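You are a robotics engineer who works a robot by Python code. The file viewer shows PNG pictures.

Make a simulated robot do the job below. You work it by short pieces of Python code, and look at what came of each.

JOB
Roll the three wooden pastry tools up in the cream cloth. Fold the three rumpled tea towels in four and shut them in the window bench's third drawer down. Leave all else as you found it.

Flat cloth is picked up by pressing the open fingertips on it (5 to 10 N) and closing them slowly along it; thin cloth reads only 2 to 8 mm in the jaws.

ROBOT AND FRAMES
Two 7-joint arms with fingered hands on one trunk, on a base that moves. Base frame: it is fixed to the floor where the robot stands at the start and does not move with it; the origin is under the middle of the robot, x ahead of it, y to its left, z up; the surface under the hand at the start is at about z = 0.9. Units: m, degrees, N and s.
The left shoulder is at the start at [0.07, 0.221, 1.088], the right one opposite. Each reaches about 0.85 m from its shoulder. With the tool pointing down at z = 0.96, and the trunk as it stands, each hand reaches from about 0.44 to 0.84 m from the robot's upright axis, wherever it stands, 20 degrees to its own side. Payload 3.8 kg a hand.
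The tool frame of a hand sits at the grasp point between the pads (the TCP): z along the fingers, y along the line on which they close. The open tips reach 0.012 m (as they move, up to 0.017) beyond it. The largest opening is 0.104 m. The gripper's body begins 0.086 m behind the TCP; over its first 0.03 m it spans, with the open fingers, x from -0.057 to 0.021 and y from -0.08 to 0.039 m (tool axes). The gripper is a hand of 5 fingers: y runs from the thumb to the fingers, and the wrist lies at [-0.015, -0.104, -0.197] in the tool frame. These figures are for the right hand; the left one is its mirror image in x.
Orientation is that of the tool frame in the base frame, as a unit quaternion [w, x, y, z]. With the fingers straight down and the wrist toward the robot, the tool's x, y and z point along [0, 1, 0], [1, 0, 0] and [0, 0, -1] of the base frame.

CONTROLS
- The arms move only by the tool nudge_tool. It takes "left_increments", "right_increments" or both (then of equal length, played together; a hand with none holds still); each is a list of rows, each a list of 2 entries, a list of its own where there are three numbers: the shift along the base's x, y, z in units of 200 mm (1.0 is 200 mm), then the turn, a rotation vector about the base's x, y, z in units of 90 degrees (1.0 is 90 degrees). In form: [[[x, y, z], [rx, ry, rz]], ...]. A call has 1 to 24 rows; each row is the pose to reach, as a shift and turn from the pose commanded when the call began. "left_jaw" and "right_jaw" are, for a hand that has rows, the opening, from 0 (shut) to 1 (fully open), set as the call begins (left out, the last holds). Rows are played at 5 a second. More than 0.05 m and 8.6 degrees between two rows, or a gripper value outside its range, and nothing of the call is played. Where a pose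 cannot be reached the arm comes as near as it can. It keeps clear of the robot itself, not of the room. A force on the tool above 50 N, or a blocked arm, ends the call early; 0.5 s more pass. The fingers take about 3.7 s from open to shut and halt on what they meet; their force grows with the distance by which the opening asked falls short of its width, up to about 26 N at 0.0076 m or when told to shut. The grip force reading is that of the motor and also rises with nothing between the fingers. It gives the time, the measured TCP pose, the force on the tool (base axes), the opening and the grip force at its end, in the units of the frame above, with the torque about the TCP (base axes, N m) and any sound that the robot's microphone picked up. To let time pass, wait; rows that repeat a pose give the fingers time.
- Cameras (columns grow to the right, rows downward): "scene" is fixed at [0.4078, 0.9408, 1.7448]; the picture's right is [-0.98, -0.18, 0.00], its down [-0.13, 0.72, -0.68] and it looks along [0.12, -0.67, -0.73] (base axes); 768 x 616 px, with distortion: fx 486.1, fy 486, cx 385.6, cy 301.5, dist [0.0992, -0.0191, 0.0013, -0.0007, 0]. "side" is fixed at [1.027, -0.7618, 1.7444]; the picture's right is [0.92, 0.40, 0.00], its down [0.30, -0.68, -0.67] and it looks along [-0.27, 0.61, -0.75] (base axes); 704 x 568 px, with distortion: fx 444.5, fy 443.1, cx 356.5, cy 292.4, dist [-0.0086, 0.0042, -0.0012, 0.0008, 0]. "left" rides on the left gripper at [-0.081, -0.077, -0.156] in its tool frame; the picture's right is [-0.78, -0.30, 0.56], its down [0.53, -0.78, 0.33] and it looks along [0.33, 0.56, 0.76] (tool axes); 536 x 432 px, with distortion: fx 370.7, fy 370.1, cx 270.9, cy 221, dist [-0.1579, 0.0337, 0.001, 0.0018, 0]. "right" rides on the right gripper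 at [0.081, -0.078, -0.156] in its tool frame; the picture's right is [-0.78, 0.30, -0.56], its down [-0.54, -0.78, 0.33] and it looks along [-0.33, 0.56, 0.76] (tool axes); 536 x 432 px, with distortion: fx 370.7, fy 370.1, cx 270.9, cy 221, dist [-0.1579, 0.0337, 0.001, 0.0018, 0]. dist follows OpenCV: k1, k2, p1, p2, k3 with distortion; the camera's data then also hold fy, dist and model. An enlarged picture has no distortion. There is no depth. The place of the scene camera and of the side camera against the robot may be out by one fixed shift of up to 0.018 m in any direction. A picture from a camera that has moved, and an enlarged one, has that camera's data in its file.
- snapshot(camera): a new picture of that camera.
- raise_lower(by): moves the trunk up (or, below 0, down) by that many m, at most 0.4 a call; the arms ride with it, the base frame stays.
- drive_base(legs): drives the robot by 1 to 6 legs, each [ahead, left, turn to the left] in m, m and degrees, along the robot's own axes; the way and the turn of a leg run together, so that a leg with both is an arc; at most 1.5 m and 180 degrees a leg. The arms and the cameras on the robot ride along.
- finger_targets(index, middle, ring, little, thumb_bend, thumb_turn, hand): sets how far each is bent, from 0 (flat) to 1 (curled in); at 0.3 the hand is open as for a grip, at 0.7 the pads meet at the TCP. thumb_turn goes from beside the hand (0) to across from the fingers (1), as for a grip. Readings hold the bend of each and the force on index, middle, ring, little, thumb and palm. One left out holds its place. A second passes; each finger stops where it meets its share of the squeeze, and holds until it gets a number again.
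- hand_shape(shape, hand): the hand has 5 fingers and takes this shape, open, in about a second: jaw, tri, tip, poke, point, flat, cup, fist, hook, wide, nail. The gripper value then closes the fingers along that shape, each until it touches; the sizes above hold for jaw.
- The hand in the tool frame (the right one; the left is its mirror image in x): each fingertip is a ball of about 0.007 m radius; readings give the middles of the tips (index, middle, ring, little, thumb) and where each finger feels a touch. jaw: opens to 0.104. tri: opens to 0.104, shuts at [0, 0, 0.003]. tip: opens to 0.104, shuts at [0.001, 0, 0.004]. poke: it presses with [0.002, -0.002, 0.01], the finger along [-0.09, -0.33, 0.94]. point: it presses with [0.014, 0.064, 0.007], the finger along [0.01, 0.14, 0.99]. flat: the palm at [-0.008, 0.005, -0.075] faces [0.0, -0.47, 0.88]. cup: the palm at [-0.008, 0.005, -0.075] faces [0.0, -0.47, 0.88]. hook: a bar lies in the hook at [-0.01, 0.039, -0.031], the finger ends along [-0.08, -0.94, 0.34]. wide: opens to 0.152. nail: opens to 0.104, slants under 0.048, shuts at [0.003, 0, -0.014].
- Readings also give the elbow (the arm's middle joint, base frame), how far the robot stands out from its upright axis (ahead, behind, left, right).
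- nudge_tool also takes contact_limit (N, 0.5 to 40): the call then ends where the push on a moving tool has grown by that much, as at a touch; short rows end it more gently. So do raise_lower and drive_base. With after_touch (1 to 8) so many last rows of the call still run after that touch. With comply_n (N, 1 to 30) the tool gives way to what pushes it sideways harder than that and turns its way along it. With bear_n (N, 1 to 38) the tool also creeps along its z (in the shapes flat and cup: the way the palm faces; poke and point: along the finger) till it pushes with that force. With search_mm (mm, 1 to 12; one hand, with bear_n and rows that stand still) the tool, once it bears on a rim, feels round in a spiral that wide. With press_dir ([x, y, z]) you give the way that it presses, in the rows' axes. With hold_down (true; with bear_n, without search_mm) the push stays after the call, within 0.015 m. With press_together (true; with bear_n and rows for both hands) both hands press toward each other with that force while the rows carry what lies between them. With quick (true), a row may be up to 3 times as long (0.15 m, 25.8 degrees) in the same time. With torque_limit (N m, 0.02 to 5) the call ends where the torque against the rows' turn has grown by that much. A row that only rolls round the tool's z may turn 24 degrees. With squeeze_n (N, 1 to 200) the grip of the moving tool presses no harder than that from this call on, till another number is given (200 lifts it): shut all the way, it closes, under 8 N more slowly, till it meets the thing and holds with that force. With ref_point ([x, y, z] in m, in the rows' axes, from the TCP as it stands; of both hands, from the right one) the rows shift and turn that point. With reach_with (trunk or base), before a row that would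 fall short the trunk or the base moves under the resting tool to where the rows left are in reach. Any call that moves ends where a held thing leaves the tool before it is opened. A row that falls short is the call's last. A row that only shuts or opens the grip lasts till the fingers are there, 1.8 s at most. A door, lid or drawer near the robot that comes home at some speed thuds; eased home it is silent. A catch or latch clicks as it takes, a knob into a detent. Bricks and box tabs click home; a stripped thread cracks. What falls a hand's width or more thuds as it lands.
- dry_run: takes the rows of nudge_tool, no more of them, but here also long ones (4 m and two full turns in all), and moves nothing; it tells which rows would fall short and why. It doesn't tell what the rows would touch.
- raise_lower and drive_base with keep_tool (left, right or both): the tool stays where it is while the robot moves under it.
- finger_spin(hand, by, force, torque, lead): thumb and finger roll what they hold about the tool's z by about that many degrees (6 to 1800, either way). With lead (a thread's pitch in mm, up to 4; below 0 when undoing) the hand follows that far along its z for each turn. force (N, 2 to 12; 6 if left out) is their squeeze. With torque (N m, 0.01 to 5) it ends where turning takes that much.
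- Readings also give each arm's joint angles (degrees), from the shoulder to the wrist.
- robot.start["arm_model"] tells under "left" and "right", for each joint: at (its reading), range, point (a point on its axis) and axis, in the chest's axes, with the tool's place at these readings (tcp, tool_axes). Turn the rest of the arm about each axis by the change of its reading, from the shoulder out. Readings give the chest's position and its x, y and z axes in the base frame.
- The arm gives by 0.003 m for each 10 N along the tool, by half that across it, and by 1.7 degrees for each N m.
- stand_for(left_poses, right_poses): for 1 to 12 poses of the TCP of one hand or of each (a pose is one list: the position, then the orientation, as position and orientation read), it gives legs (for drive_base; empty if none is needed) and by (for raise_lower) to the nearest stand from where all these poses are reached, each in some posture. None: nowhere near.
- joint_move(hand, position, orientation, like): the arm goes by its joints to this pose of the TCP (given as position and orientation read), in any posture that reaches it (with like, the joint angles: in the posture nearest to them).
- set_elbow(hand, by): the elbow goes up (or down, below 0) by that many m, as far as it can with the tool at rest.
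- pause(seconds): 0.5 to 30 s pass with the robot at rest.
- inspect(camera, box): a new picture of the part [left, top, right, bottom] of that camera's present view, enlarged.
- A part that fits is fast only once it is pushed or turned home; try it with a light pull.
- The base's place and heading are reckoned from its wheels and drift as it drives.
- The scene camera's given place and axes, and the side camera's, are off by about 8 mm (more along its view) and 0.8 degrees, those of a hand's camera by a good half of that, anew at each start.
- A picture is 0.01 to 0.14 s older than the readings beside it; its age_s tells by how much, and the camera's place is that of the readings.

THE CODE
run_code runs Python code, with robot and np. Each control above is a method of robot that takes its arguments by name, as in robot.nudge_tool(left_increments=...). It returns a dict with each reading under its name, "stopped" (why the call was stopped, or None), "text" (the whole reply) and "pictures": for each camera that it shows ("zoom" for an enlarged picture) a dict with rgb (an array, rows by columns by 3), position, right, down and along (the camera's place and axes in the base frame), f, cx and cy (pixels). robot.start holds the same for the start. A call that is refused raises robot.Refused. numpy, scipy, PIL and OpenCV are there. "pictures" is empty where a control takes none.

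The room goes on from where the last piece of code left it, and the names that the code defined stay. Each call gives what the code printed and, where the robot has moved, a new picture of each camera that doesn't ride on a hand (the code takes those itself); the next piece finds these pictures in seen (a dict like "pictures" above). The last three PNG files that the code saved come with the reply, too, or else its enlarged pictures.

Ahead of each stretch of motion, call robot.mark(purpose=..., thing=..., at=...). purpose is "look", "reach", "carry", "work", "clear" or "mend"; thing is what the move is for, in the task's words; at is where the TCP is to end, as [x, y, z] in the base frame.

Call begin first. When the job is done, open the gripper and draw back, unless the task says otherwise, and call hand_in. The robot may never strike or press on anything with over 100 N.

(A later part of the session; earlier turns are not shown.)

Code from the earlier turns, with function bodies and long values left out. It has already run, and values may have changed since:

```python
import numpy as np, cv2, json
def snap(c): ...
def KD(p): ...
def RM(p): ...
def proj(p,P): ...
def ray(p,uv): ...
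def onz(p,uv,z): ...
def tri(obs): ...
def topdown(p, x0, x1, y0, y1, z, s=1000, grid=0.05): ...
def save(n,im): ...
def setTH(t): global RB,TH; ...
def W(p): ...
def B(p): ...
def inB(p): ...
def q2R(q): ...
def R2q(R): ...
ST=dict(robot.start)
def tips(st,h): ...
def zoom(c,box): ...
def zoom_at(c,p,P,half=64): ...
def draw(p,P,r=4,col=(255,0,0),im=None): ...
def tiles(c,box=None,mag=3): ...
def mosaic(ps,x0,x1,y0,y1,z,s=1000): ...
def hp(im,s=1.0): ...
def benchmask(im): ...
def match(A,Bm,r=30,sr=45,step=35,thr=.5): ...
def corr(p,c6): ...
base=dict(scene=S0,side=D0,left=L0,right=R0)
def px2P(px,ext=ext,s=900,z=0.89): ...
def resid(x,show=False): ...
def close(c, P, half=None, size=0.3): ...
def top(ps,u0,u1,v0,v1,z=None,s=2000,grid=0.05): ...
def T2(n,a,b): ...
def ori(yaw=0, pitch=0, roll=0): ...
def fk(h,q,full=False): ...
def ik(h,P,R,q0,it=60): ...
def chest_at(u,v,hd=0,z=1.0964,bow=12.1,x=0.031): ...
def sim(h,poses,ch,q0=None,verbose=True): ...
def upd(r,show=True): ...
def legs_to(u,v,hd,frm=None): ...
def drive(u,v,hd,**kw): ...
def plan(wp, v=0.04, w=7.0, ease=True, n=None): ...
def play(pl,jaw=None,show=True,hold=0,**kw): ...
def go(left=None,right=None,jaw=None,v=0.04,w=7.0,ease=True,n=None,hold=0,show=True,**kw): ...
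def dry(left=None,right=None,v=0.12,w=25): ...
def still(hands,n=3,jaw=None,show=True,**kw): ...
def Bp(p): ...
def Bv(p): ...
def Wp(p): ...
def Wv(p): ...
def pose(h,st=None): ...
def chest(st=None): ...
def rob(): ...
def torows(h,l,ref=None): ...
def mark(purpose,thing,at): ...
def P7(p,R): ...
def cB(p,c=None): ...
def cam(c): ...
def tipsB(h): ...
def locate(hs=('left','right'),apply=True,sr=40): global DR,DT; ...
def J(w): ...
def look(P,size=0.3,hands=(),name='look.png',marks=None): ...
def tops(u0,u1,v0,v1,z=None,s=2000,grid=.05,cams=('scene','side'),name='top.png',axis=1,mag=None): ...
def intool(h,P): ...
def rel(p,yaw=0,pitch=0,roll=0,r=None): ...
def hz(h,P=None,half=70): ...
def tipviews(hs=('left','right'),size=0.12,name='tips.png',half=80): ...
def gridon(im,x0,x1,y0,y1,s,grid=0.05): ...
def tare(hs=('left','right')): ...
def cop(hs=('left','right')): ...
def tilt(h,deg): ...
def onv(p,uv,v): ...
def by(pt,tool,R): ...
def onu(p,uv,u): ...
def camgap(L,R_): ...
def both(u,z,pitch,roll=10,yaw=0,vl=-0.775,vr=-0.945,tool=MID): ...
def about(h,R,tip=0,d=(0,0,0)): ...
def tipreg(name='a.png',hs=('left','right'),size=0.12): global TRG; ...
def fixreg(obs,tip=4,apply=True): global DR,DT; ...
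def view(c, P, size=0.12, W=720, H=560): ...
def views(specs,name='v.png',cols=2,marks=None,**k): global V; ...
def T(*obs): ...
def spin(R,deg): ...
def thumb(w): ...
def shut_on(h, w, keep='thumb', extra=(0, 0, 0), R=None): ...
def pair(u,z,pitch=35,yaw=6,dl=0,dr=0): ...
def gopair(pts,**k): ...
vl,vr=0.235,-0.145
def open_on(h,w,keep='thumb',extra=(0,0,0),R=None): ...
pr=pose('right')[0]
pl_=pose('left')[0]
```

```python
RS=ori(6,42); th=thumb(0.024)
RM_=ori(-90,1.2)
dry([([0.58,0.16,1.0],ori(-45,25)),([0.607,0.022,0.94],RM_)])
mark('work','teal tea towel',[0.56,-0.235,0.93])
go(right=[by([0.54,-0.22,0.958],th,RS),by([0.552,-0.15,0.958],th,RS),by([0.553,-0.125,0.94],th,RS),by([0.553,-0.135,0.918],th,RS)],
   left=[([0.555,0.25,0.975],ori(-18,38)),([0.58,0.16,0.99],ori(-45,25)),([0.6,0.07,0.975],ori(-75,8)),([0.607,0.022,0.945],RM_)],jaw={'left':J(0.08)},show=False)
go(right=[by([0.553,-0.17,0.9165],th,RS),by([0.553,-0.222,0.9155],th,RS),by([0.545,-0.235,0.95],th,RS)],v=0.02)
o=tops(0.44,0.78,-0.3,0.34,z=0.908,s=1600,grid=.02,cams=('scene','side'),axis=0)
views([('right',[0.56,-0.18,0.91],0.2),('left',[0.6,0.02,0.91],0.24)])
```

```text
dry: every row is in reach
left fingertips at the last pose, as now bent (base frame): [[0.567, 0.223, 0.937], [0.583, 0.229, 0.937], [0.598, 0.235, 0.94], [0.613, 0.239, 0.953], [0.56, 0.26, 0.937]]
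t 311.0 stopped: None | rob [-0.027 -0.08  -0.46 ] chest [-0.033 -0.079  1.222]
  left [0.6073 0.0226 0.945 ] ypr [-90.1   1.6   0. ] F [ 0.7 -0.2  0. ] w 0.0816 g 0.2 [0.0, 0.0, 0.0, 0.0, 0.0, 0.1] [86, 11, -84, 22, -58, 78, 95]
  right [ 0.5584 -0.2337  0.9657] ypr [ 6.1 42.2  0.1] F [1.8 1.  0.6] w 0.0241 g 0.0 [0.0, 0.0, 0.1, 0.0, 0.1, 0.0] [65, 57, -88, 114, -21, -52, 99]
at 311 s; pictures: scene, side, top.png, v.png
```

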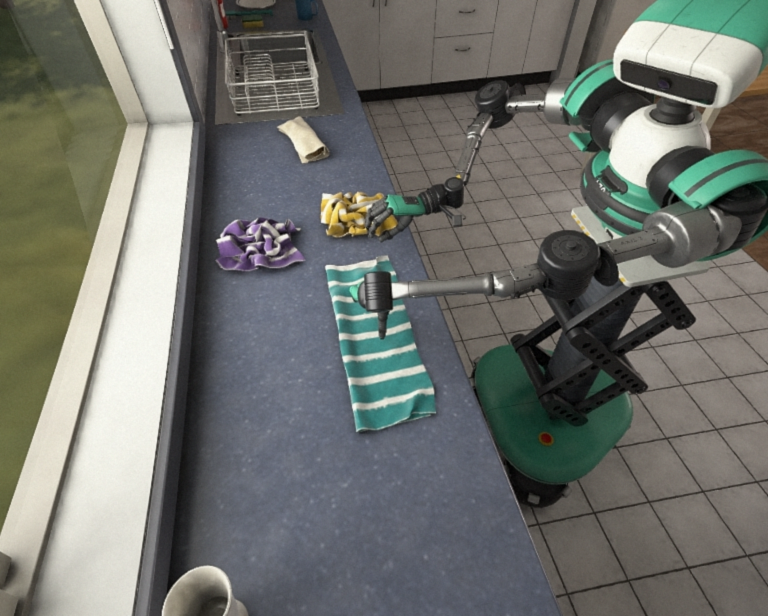

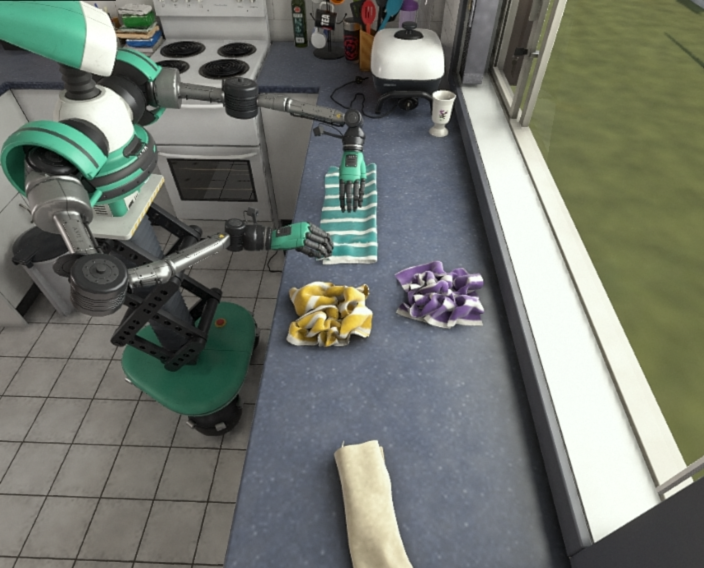

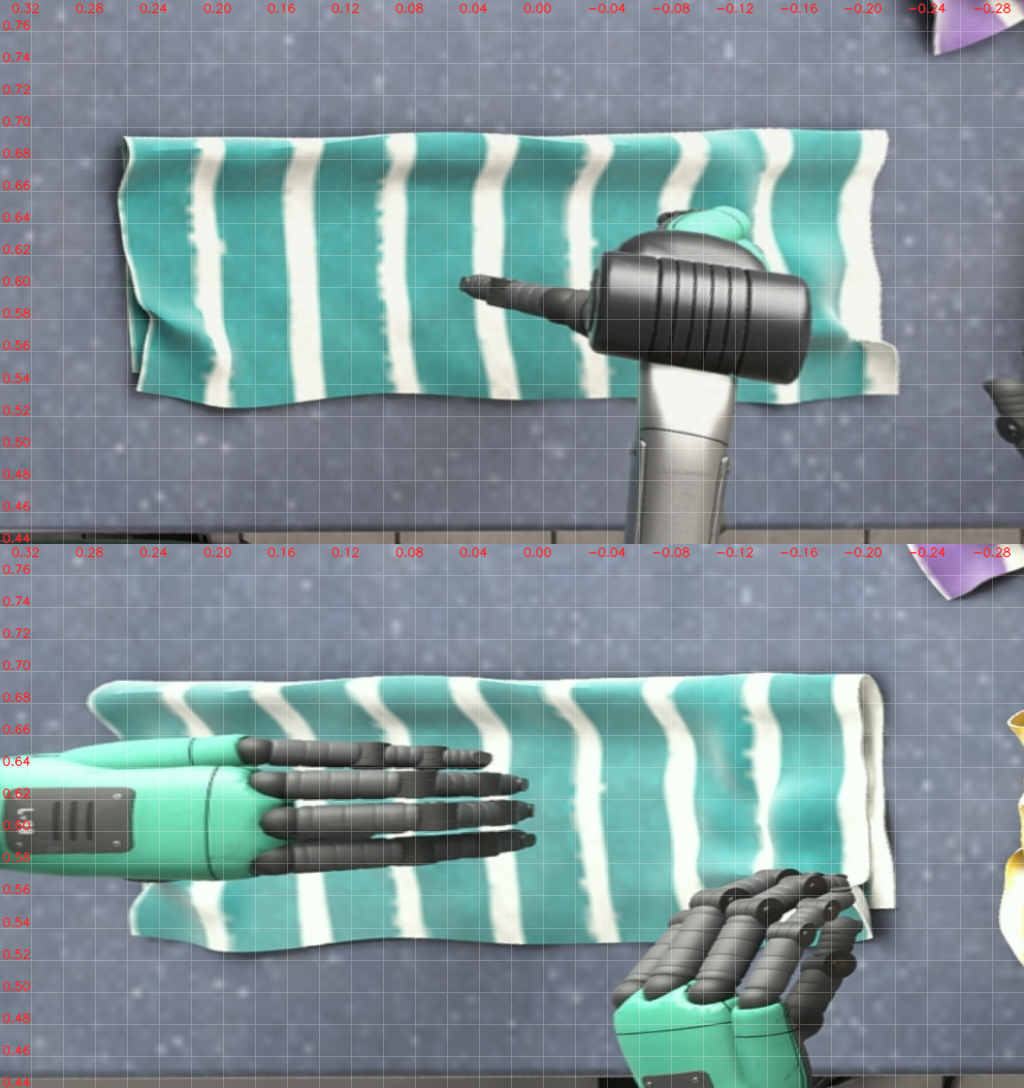

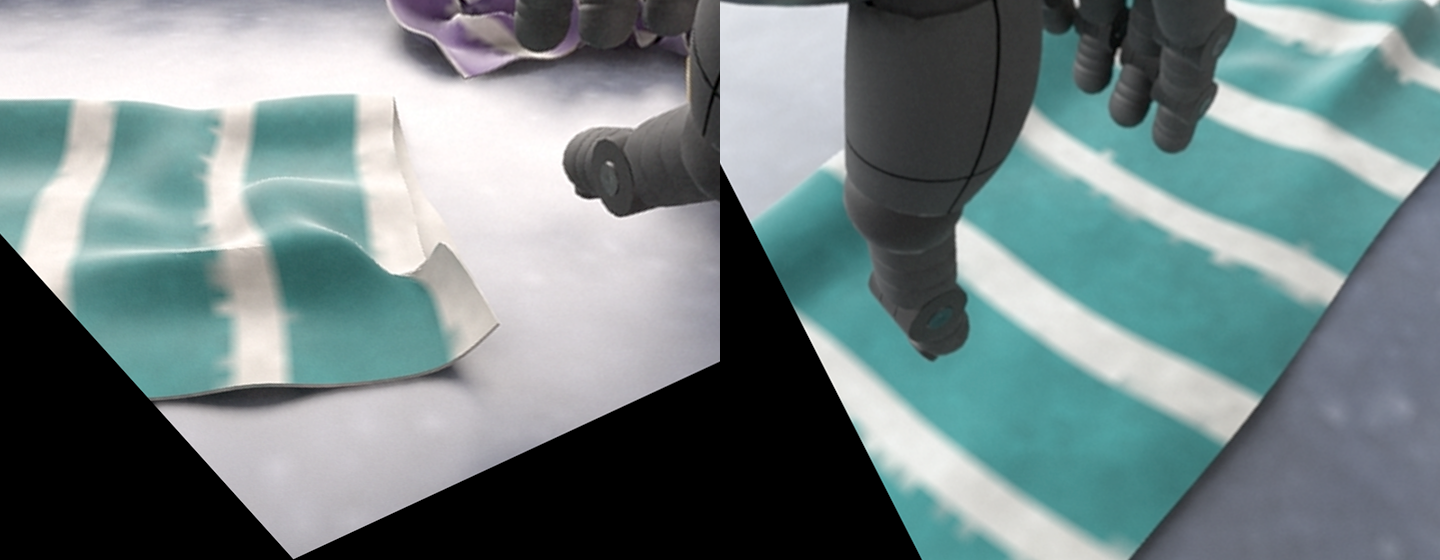

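```python
r=dry([([0.607,0.022,0.911],ori(-90,1.2))])
assert 'every row' in r['text']
mark('work','teal tea towel',[0.607,0.022,0.916])
tare(['left'])
go(left=[([0.607,0.022,0.925],ori(-90,1.2))],n=2,ease=False,show=False)
go(left=[([0.607,0.022,0.911],None)],n=3,ease=False,contact_limit=4)
still(['left'],3,bear_n=7); cop(['left'])
```

```text
dry: left hand would fall short: row 1 (row 1: the arm is stretched; short by 0.009 m and 0.0 degrees; the last pose is in reach with the trunk moved by -0.15 m; with reach_with the robot looks for a place from which the rows are in reach)
left fingertips at the last pose, as now bent (base frame): [[0.578, 0.195, 0.908], [0.593, 0.201, 0.908], [0.609, 0.206, 0.912], [0.624, 0.212, 0.927], [0.549, 0.286, 0.907]]
Traceback (most recent call last):
  File "code121", line 2, in <module>
    assert 'every row' in r['text']
           ^^^^^^^^^^^^^^^^^^^^^^^^
AssertionError
at 311 s; pictures: scene, side
```

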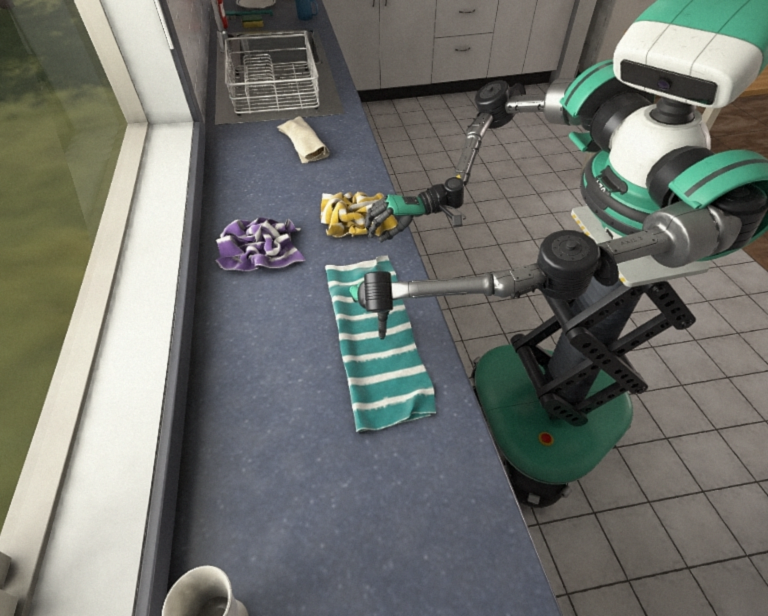

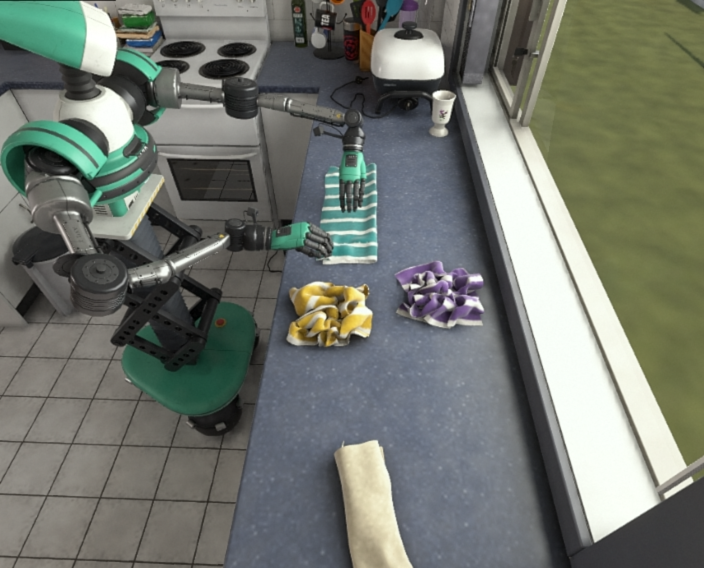

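```python
mark('reach','teal tea towel',[0.607,0.022,0.916])
upd(robot.raise_lower(by=-0.125,keep_tool='both'))
r=dry([([0.607,0.022,0.911],ori(-90,1.2))])
assert 'every row' in r['text']
tare(['left'])
go(left=[([0.607,0.022,0.925],ori(-90,1.2))],n=2,ease=False,show=False)
go(left=[([0.607,0.022,0.911],None)],n=3,ease=False,contact_limit=4)
still(['left'],3,bear_n=7); cop(['left'])
```

```text
t 313.6 stopped: None | rob [-0.027 -0.08  -0.46 ] chest [ 0.008 -0.08   1.093]
  left [0.6073 0.0222 0.9462] ypr [-90.1   1.8   0.2] F [ 0.6 -0.3  0. ] w 0.0816 g 0.1 [0.0, 0.1, 0.0, 0.0, 0.1, 0.0] [105, 29, -84, 56, -58, 79, 116]
  right [ 0.5578 -0.2342  0.9675] ypr [ 6.  42.2 -0.1] F [1.9 1.  0.6] w 0.0241 g 0.1 [0.1, 0.0, 0.0, 0.0, 0.0, 0.1] [84, 66, -79, 132, 4, -60, 83]
dry: every row is in reach
left fingertips at the last pose, as now bent (base frame): [[0.577, 0.196, 0.907], [0.593, 0.202, 0.907], [0.609, 0.207, 0.911], [0.623, 0.213, 0.926], [0.549, 0.287, 0.906]]
t 315.8 stopped: stopped in row 3 (left hand): the force on the tool changed by as much as was asked; the commanded pose now lies on the row's line, as far along as the tool got | rob [-0.027 -0.08  -0.46 ] chest [ 0.008 -0.079  1.093]
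  left [0.607  0.0217 0.9152] ypr [-90.1   1.1  -0.1] F [ 0.6 -0.3  1. ] w 0.0811 g 0.1 [0.0, 0.0, 0.0, 0.0, 0.1, 0.0] [102, 29, -84, 56, -59, 77, 115]
  right [ 0.5578 -0.2338  0.9665] ypr [ 6.1 42.1  0. ] F [1.7 1.1 0.8] w 0.0241 g 0.2 [0.1, 0.1, 0.1, 0.0, 0.1, 0.1] [84, 66, -79, 132, 4, -60, 83]
t 316.7 stopped: None | rob [-0.027 -0.08  -0.46 ] chest [ 0.008 -0.079  1.093]
  left [0.6073 0.0211 0.9143] ypr [-90.    1.   -0.3] F [1.1 1.1 6.6] w 0.0798 g 0.0 [0.0, 0.1, 0.0, 0.0, 0.0, 0.1] [102, 28, -84, 56, -59, 77, 115]
  right [ 0.5576 -0.234   0.9667] ypr [ 6.1 42.1  0. ] F [1.7 1.1 0.7] w 0.0241 g 0.0 [0.0, 0.0, 0.0, 0.1, 0.0, 0.1] [84, 66, -79, 132, 4, -60, 83]
left F tool [ 0.4 -1.2 -6.6] centre of pressure x 0.0075 y 0.0230 tips [[-0.0061, 0.0469, 0.004], [0.0116, 0.0466, 0.0035], [-0.0006, -0.0475, 0.0036]]
at 317 s; pictures: scene, side
```

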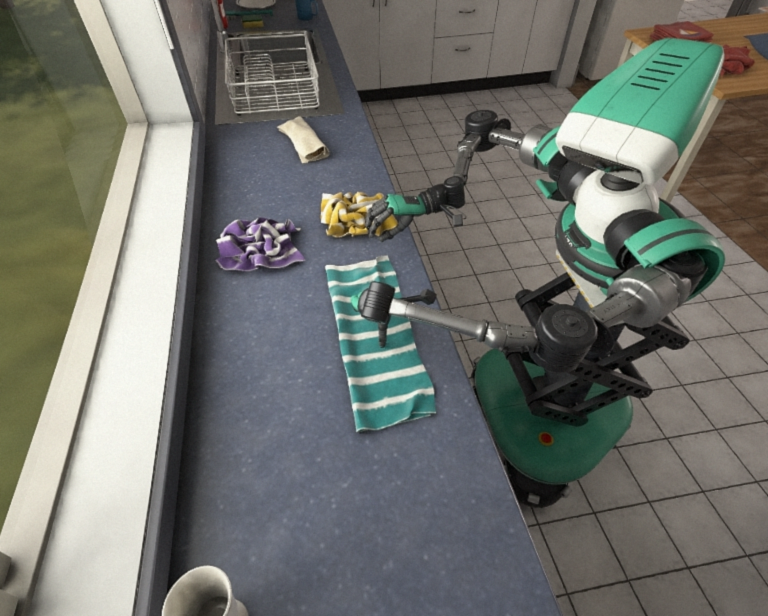

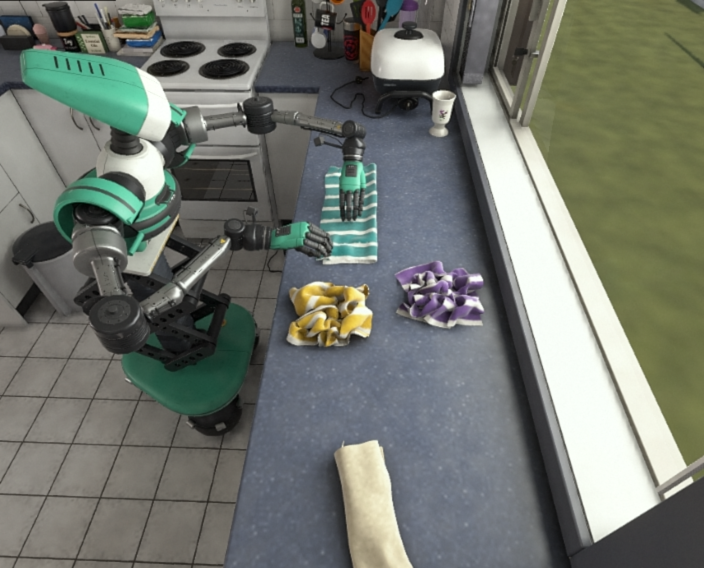

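```python
still(['left'],7,jaw={'left':J(0.04)},bear_n=7,squeeze_n=20)
views([('left',[0.58,0.02,0.915],0.2),('scene',[0.61,0.02,0.91],0.55),('side',[0.61,0.02,0.91],0.4),('right',[0.56,-0.05,0.91],0.3)])
```

```text
t 319.2 stopped: None | rob [-0.027 -0.08  -0.46 ] chest [ 0.008 -0.08   1.093]
  left [0.6068 0.0197 0.9142] ypr [-90.1   1.   -0.1] F [ 0.6 -1.3  8.9] w 0.0211 g 0.5 [0.0, 0.1, 0.0, 0.0, 0.0, 0.0] [102, 28, -84, 56, -59, 77, 115]
  right [ 0.5573 -0.2343  0.9667] ypr [ 6.1 42.1  0. ] F [1.8 1.1 0.7] w 0.0241 g 0.1 [0.0, 0.1, 0.0, 0.0, 0.0, 0.0] [84, 66, -79, 132, 4, -60, 83]
at 319 s; pictures: scene, side, v.png
```

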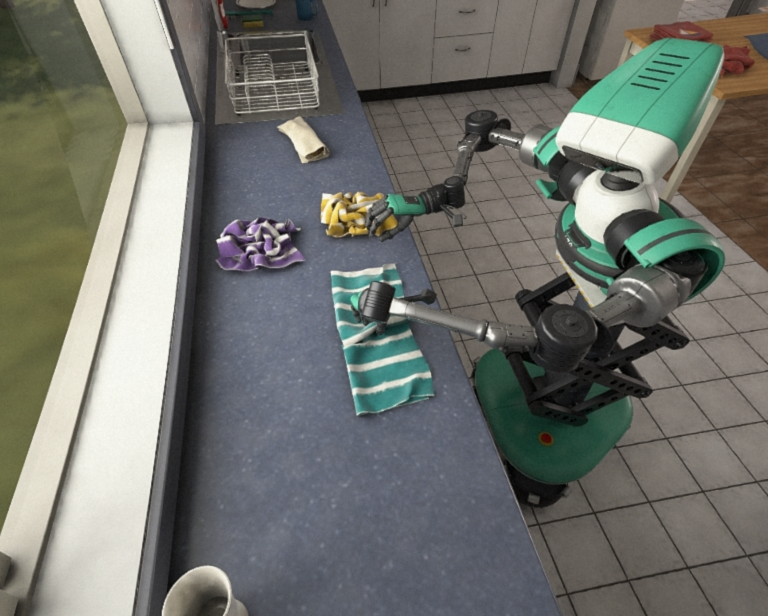

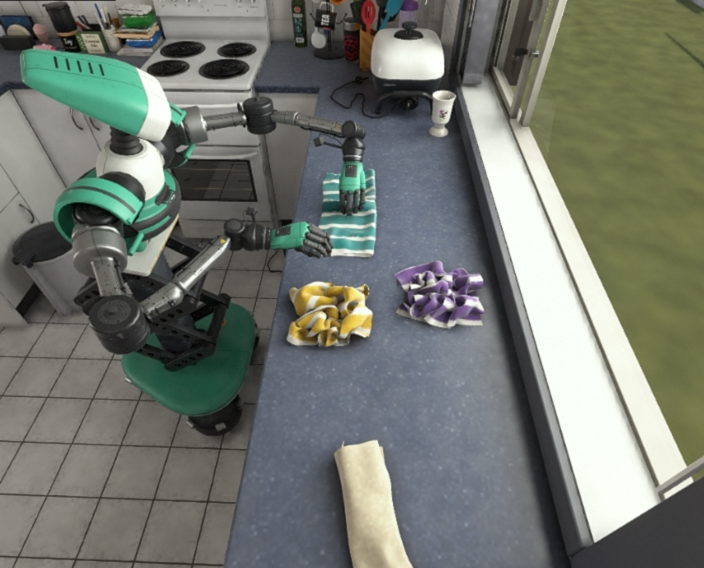

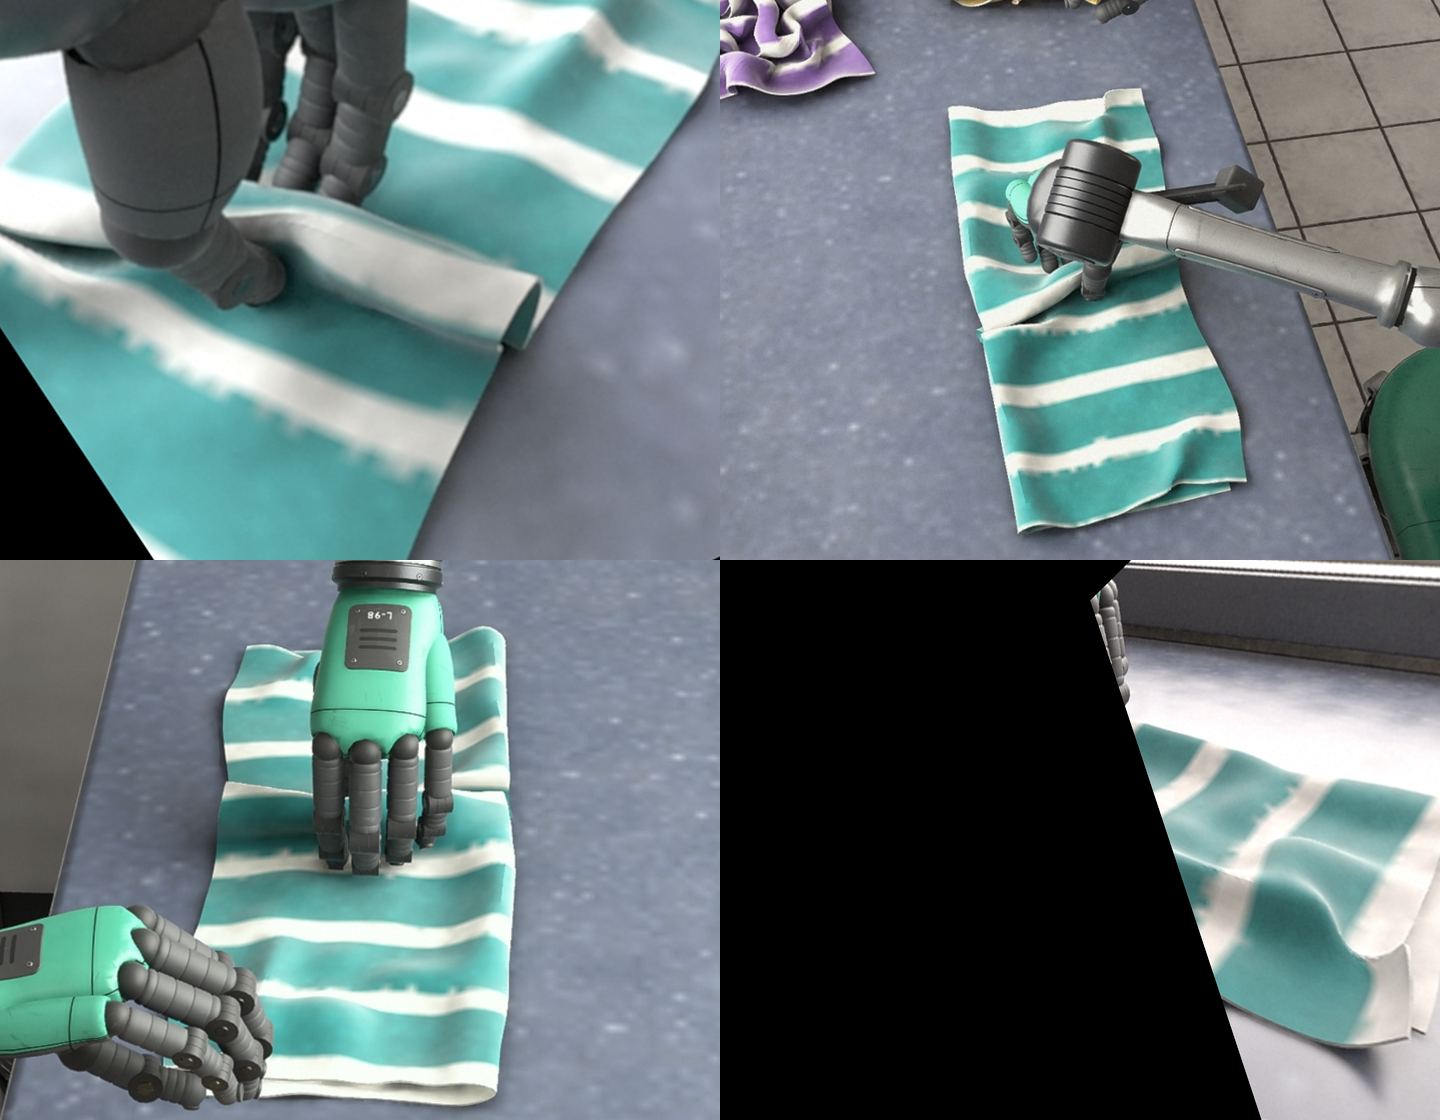

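```python
still(['left'],5,jaw={'left':0},bear_n=6,squeeze_n=24)
mark('work','teal tea towel',[0.58,0.02,1.16])
go(left=[([0.607,0.02,0.98],None)],v=0.02)
views([('left',[0.58,0.02,0.95],0.24),('scene',[0.61,0.02,0.94],0.5),('side',[0.61,0.02,0.94],0.4),('right',[0.56,-0.05,0.93],0.3)])
```

```text
t 321.1 stopped: None | rob [-0.027 -0.08  -0.46 ] chest [ 0.008 -0.08   1.093]
  left [0.6063 0.0203 0.9146] ypr [-90.1   1.3  -0.1] F [-0.3 -1.1  7.4] w 0.007 g 24.2 [0.1, 0.1, 0.1, 0.0, 0.0, 0.0] [102, 29, -84, 56, -59, 77, 115]
  right [ 0.5573 -0.2343  0.9668] ypr [ 6.1 42.1  0. ] F [1.8 1.3 0.8] w 0.0241 g 0.1 [0.0, 0.0, 0.1, 0.1, 0.0, 0.0] [84, 66, -79, 132, 4, -60, 83]
t 322.9 stopped: None | rob [-0.027 -0.08  -0.46 ] chest [ 0.009 -0.079  1.093]
  left [0.6073 0.0213 0.9759] ypr [-90.1   1.   -0.4] F [ 0.6 -0.2 -0.4] w 0.0026 g 23.7 [0.0, 0.0, 0.0, 0.1, 0.0, 0.0] [108, 27, -83, 53, -58, 83, 118]
  right [ 0.5579 -0.2339  0.9663] ypr [ 6.1 42.1  0. ] F [2.  1.2 0.6] w 0.0241 g 0.1 [0.0, 0.1, 0.0, 0.1, 0.1, 0.0] [84, 66, -79, 132, 4, -60, 83]
at 324 s; pictures: scene, side, v.png
```

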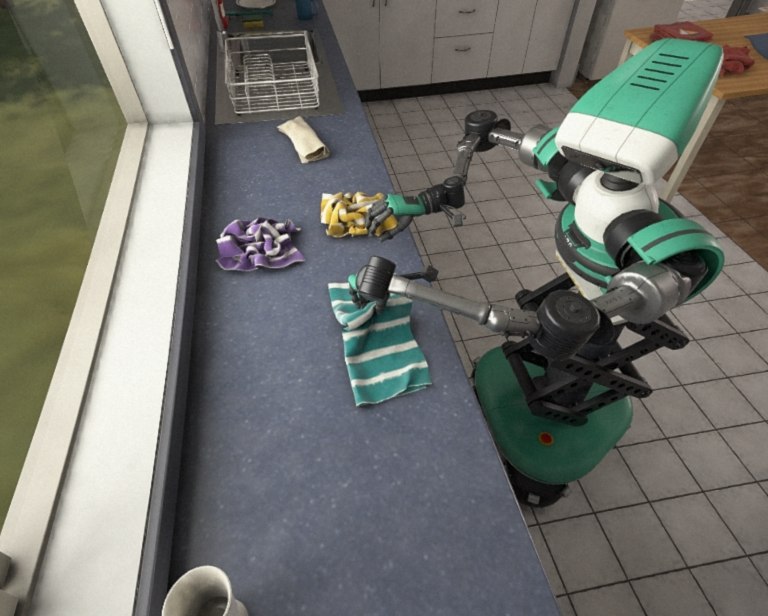

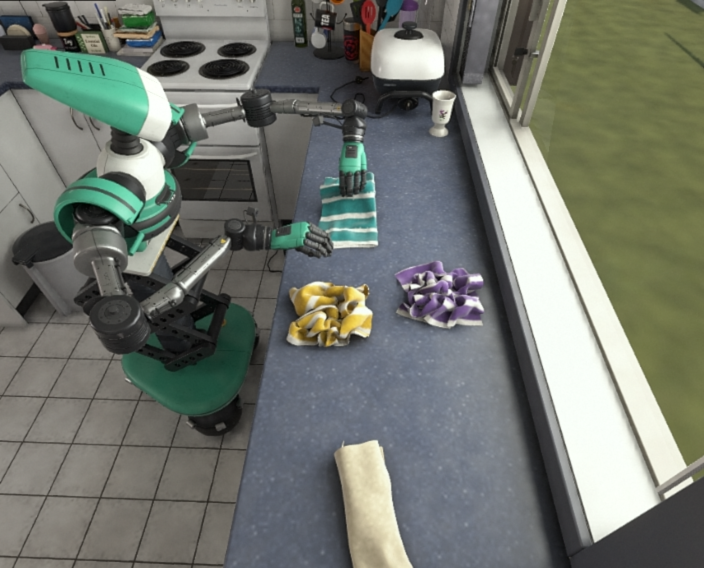

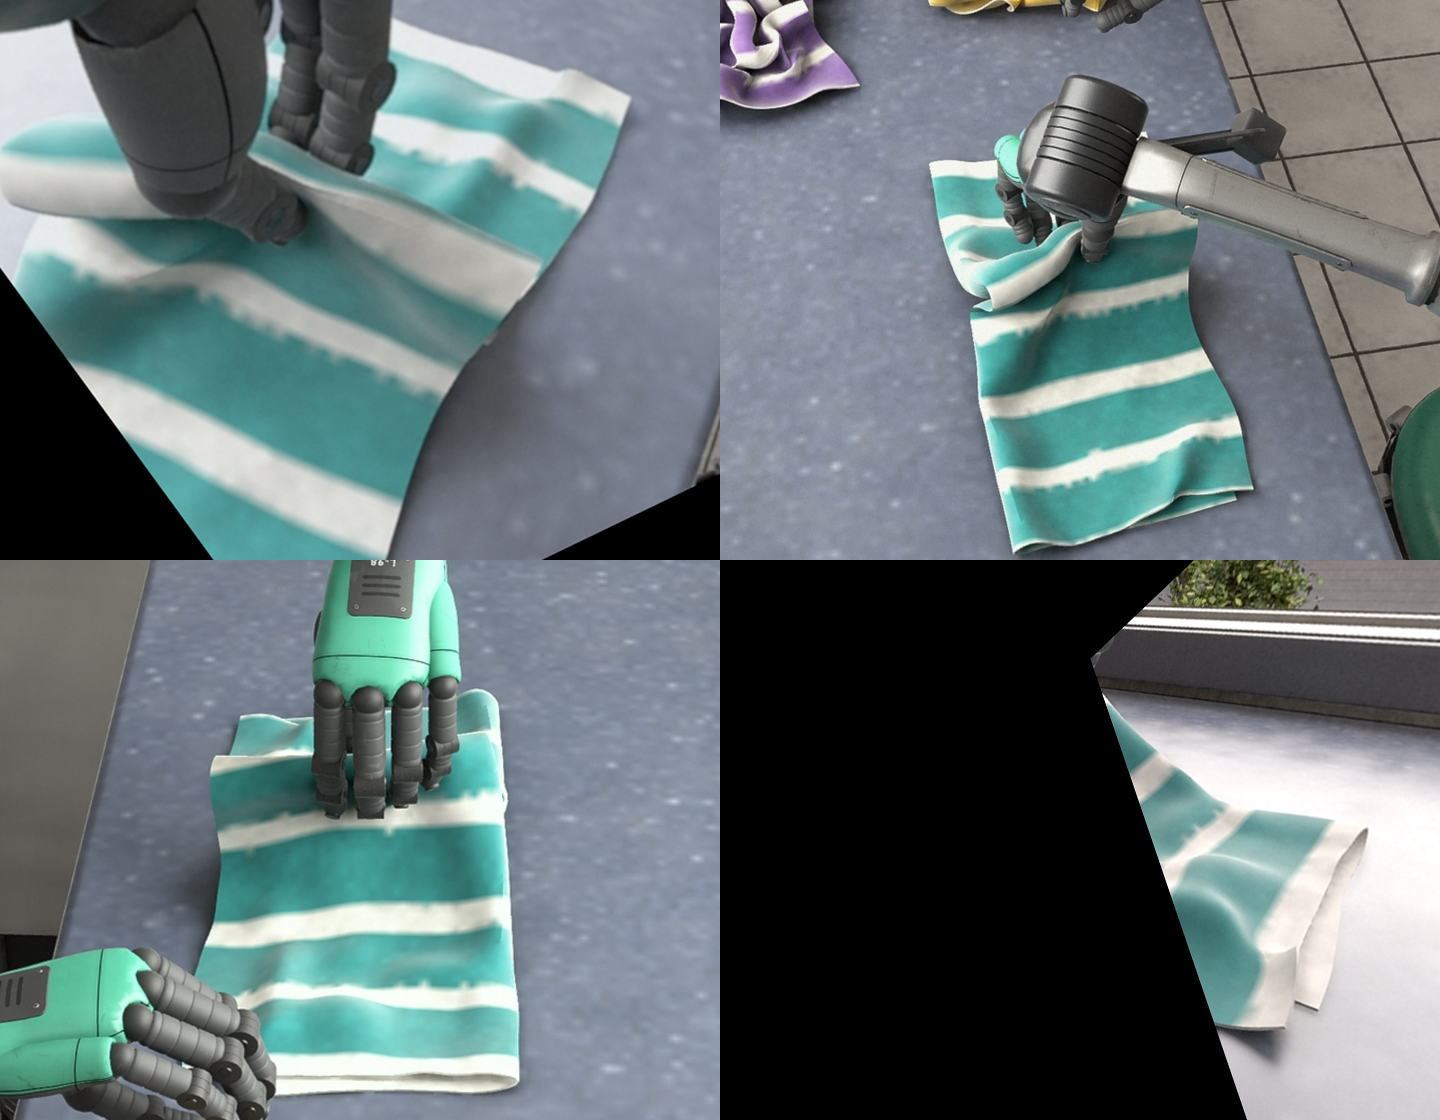

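```python
go(left=[([0.6,0.02,1.15],None)],v=0.035)
views([('left',[0.58,0.02,1.1],0.3),('scene',[0.6,0.02,1.03],0.42),('side',[0.6,0.02,1.03],0.42),('right',[0.58,0.0,1.0],0.3)])
```

```text
t 325.5 stopped: None | rob [-0.027 -0.08  -0.46 ] chest [ 0.008 -0.08   1.094]
  left [0.5992 0.0202 1.1452] ypr [-90.1   0.9  -0.3] F [ 0.6 -0.4 -0.5] w 0.0013 g 24.5 [0.0, 0.0, 0.0, 0.0, 0.0, 0.0] [126, 3, -84, 7, -55, 106, 110]
  right [ 0.5578 -0.2338  0.9661] ypr [ 6.1 42.1  0. ] F [1.5 1.2 0.6] w 0.0241 g 0.1 [0.0, 0.0, 0.0, 0.1, 0.1, 0.1] [84, 66, -79, 132, 4, -60, 83]
at 327 s; pictures: scene, side, v.png
```

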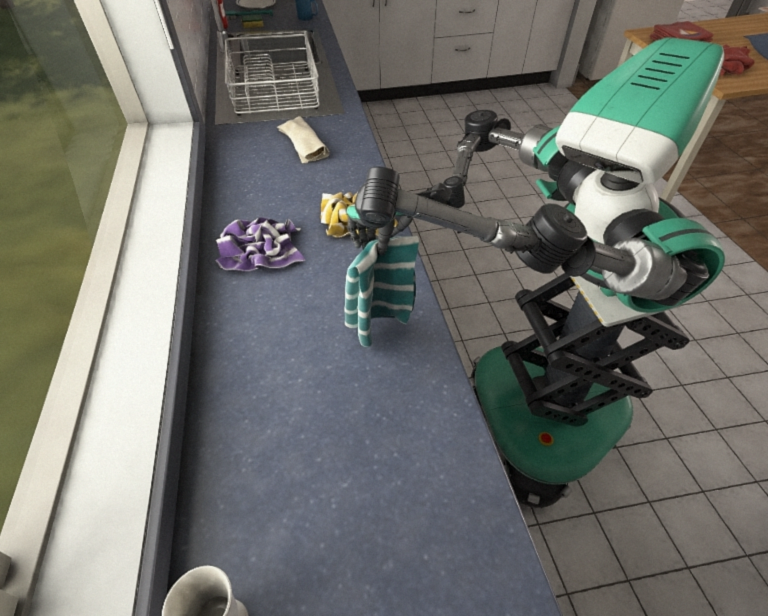

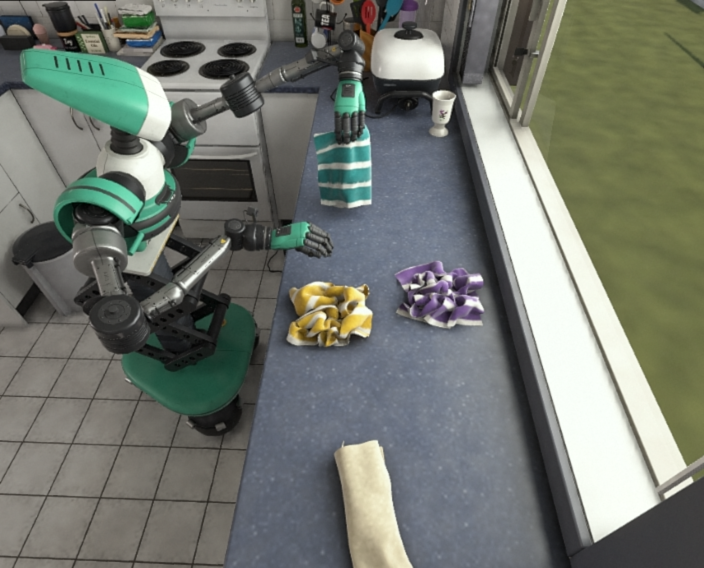

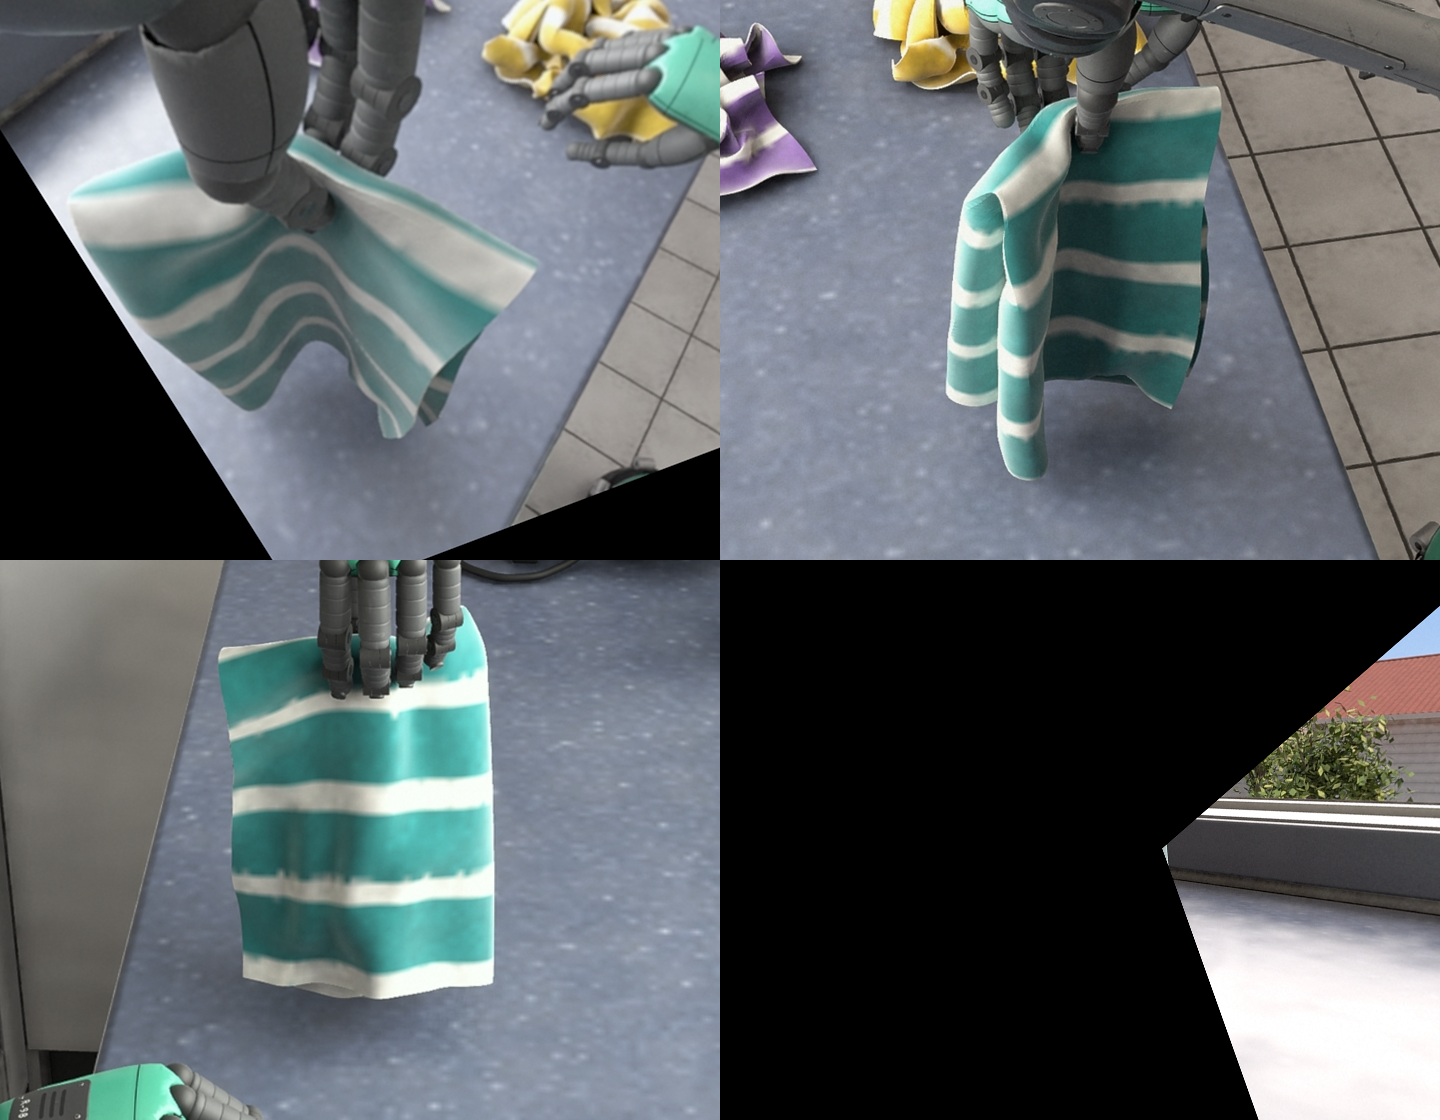

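```python
s=cB(base['scene'],'scene'); d=cB(base['side'],'side')
print('table legs',onz(s,(644,241),0).round(2),onz(s,(585,175),0).round(2))
print('table corners',onz(s,(718,99),0.75).round(2),onz(s,(625,33),0.75).round(2))
print('far cabinets',onz(s,(365,101),0).round(2),onz(s,(550,83),0).round(2))
print('bin',onz(d,(85,305),0).round(2),'stove',onz(d,(185,237),0).round(2),onz(d,(278,238),0).round(2))
print('base',[onz(s,q,0.2).round(2) for q in((478,360),(485,420),(545,484),(600,460),(632,410))])
print(ST['stands out'])
z_=cB(zoom('scene',[440,260,720,520]));save('a.png',z_['rgb'])
z_=cB(zoom('side',[60,230,300,440]));save('b.png',z_['rgb'])
```

```text
table legs [[-1.07 -1.05  0.  ]] [[-1.07 -1.72  0.  ]]
table corners [[-1.11 -1.09  0.75]] [[-1.13 -1.9   0.75]]
far cabinets [[ 0.12 -3.05  0.  ]] [[-1.42 -3.03  0.  ]]
bin [[-0.78  0.36  0.  ]] stove [[-0.42  0.91  0.  ]] [[0.14 0.92 0.  ]]
base [array([[ 0.15, -0.33,  0.2 ]]), array([[ 0.21, -0.07,  0.2 ]]), array([[0.1 , 0.18, 0.2 ]]), array([[-0.11,  0.13,  0.2 ]]), array([[-0.31, -0.02,  0.2 ]])]
[0.69, 0.35, 0.34, 0.54]
at 327 s; pictures: a.png, b.png
```

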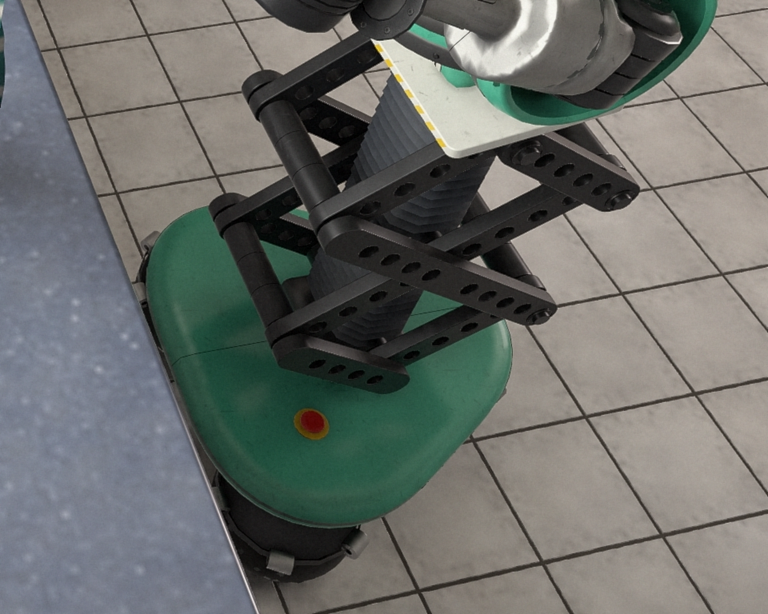

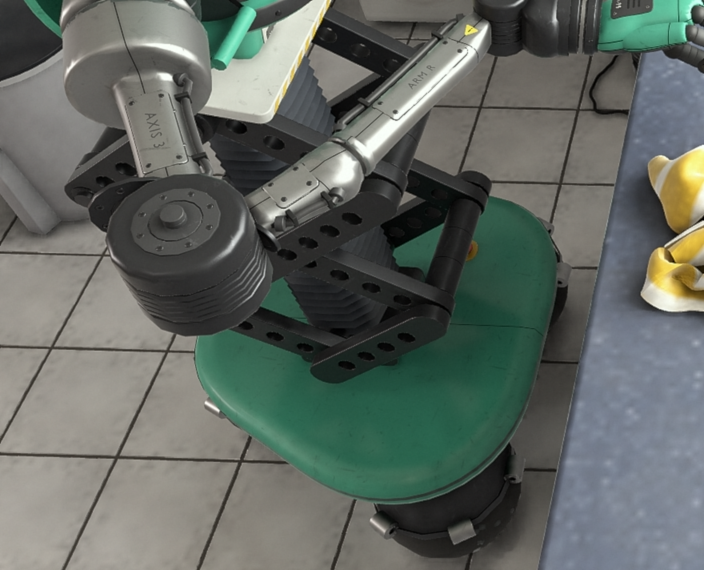

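```python
Lc=rel([0.45,0.17,1.14],-90,0); Rc_=rel([0.45,-0.2,0.98],-8,8)
r=dry([Lc],[Rc_]); assert 'every row' in r['text']
mark('carry','teal tea towel',[0.17,-0.55,1.14])
go(left=[Lc],right=[Rc_],v=0.035,jaw={'right':J(0.05)},show=False)
drive(-0.28,-0.70,0)
views([('right',[0.45,-0.8,0.5],1.0),('left',[0.45,-0.6,0.5],1.0)])
save('hands.png',np.hstack([cv2.resize(cam(h)['rgb'],None,fx=1.35,fy=1.35,interpolation=cv2.INTER_CUBIC) for h in('left','right')]))
```

```text
dry: every row is in reach
left fingertips at the last pose, as now bent (base frame): [[0.368, 0.224, 1.135], [0.387, 0.231, 1.136], [0.399, 0.242, 1.14], [0.413, 0.248, 1.152], [0.369, 0.239, 1.139]]
right fingertips at the last pose, as now bent (base frame): [[0.52, -0.101, 0.979], [0.524, -0.118, 0.979], [0.527, -0.133, 0.982], [0.53, -0.149, 0.996], [0.485, -0.115, 0.975]]
t 334.2 stopped: None | rob [-0.28  -0.697 -0.76 ] chest [-0.25  -0.698  1.093]
  left [ 0.1671 -0.5358  1.1397] ypr [-91.   -0.1   0. ] F [ 0.7 -0.3 -0.5] w 0.0013 g 23.5 [0.0, 0.0, 0.1, 0.0, 0.0, 0.0] [123, 55, -75, 93, -48, 93, 142]
  right [ 0.1602 -0.9057  0.9801] ypr [-8.9  8.2  0. ] F [ 0.4  0.  -0.1] w 0.0499 g 0.0 [0.0, 0.0, 0.0, 0.1, 0.1, 0.0] [98, 73, -68, 143, 60, -91, 74]
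at 335 s; pictures: scene, side, v.png, hands.png
```

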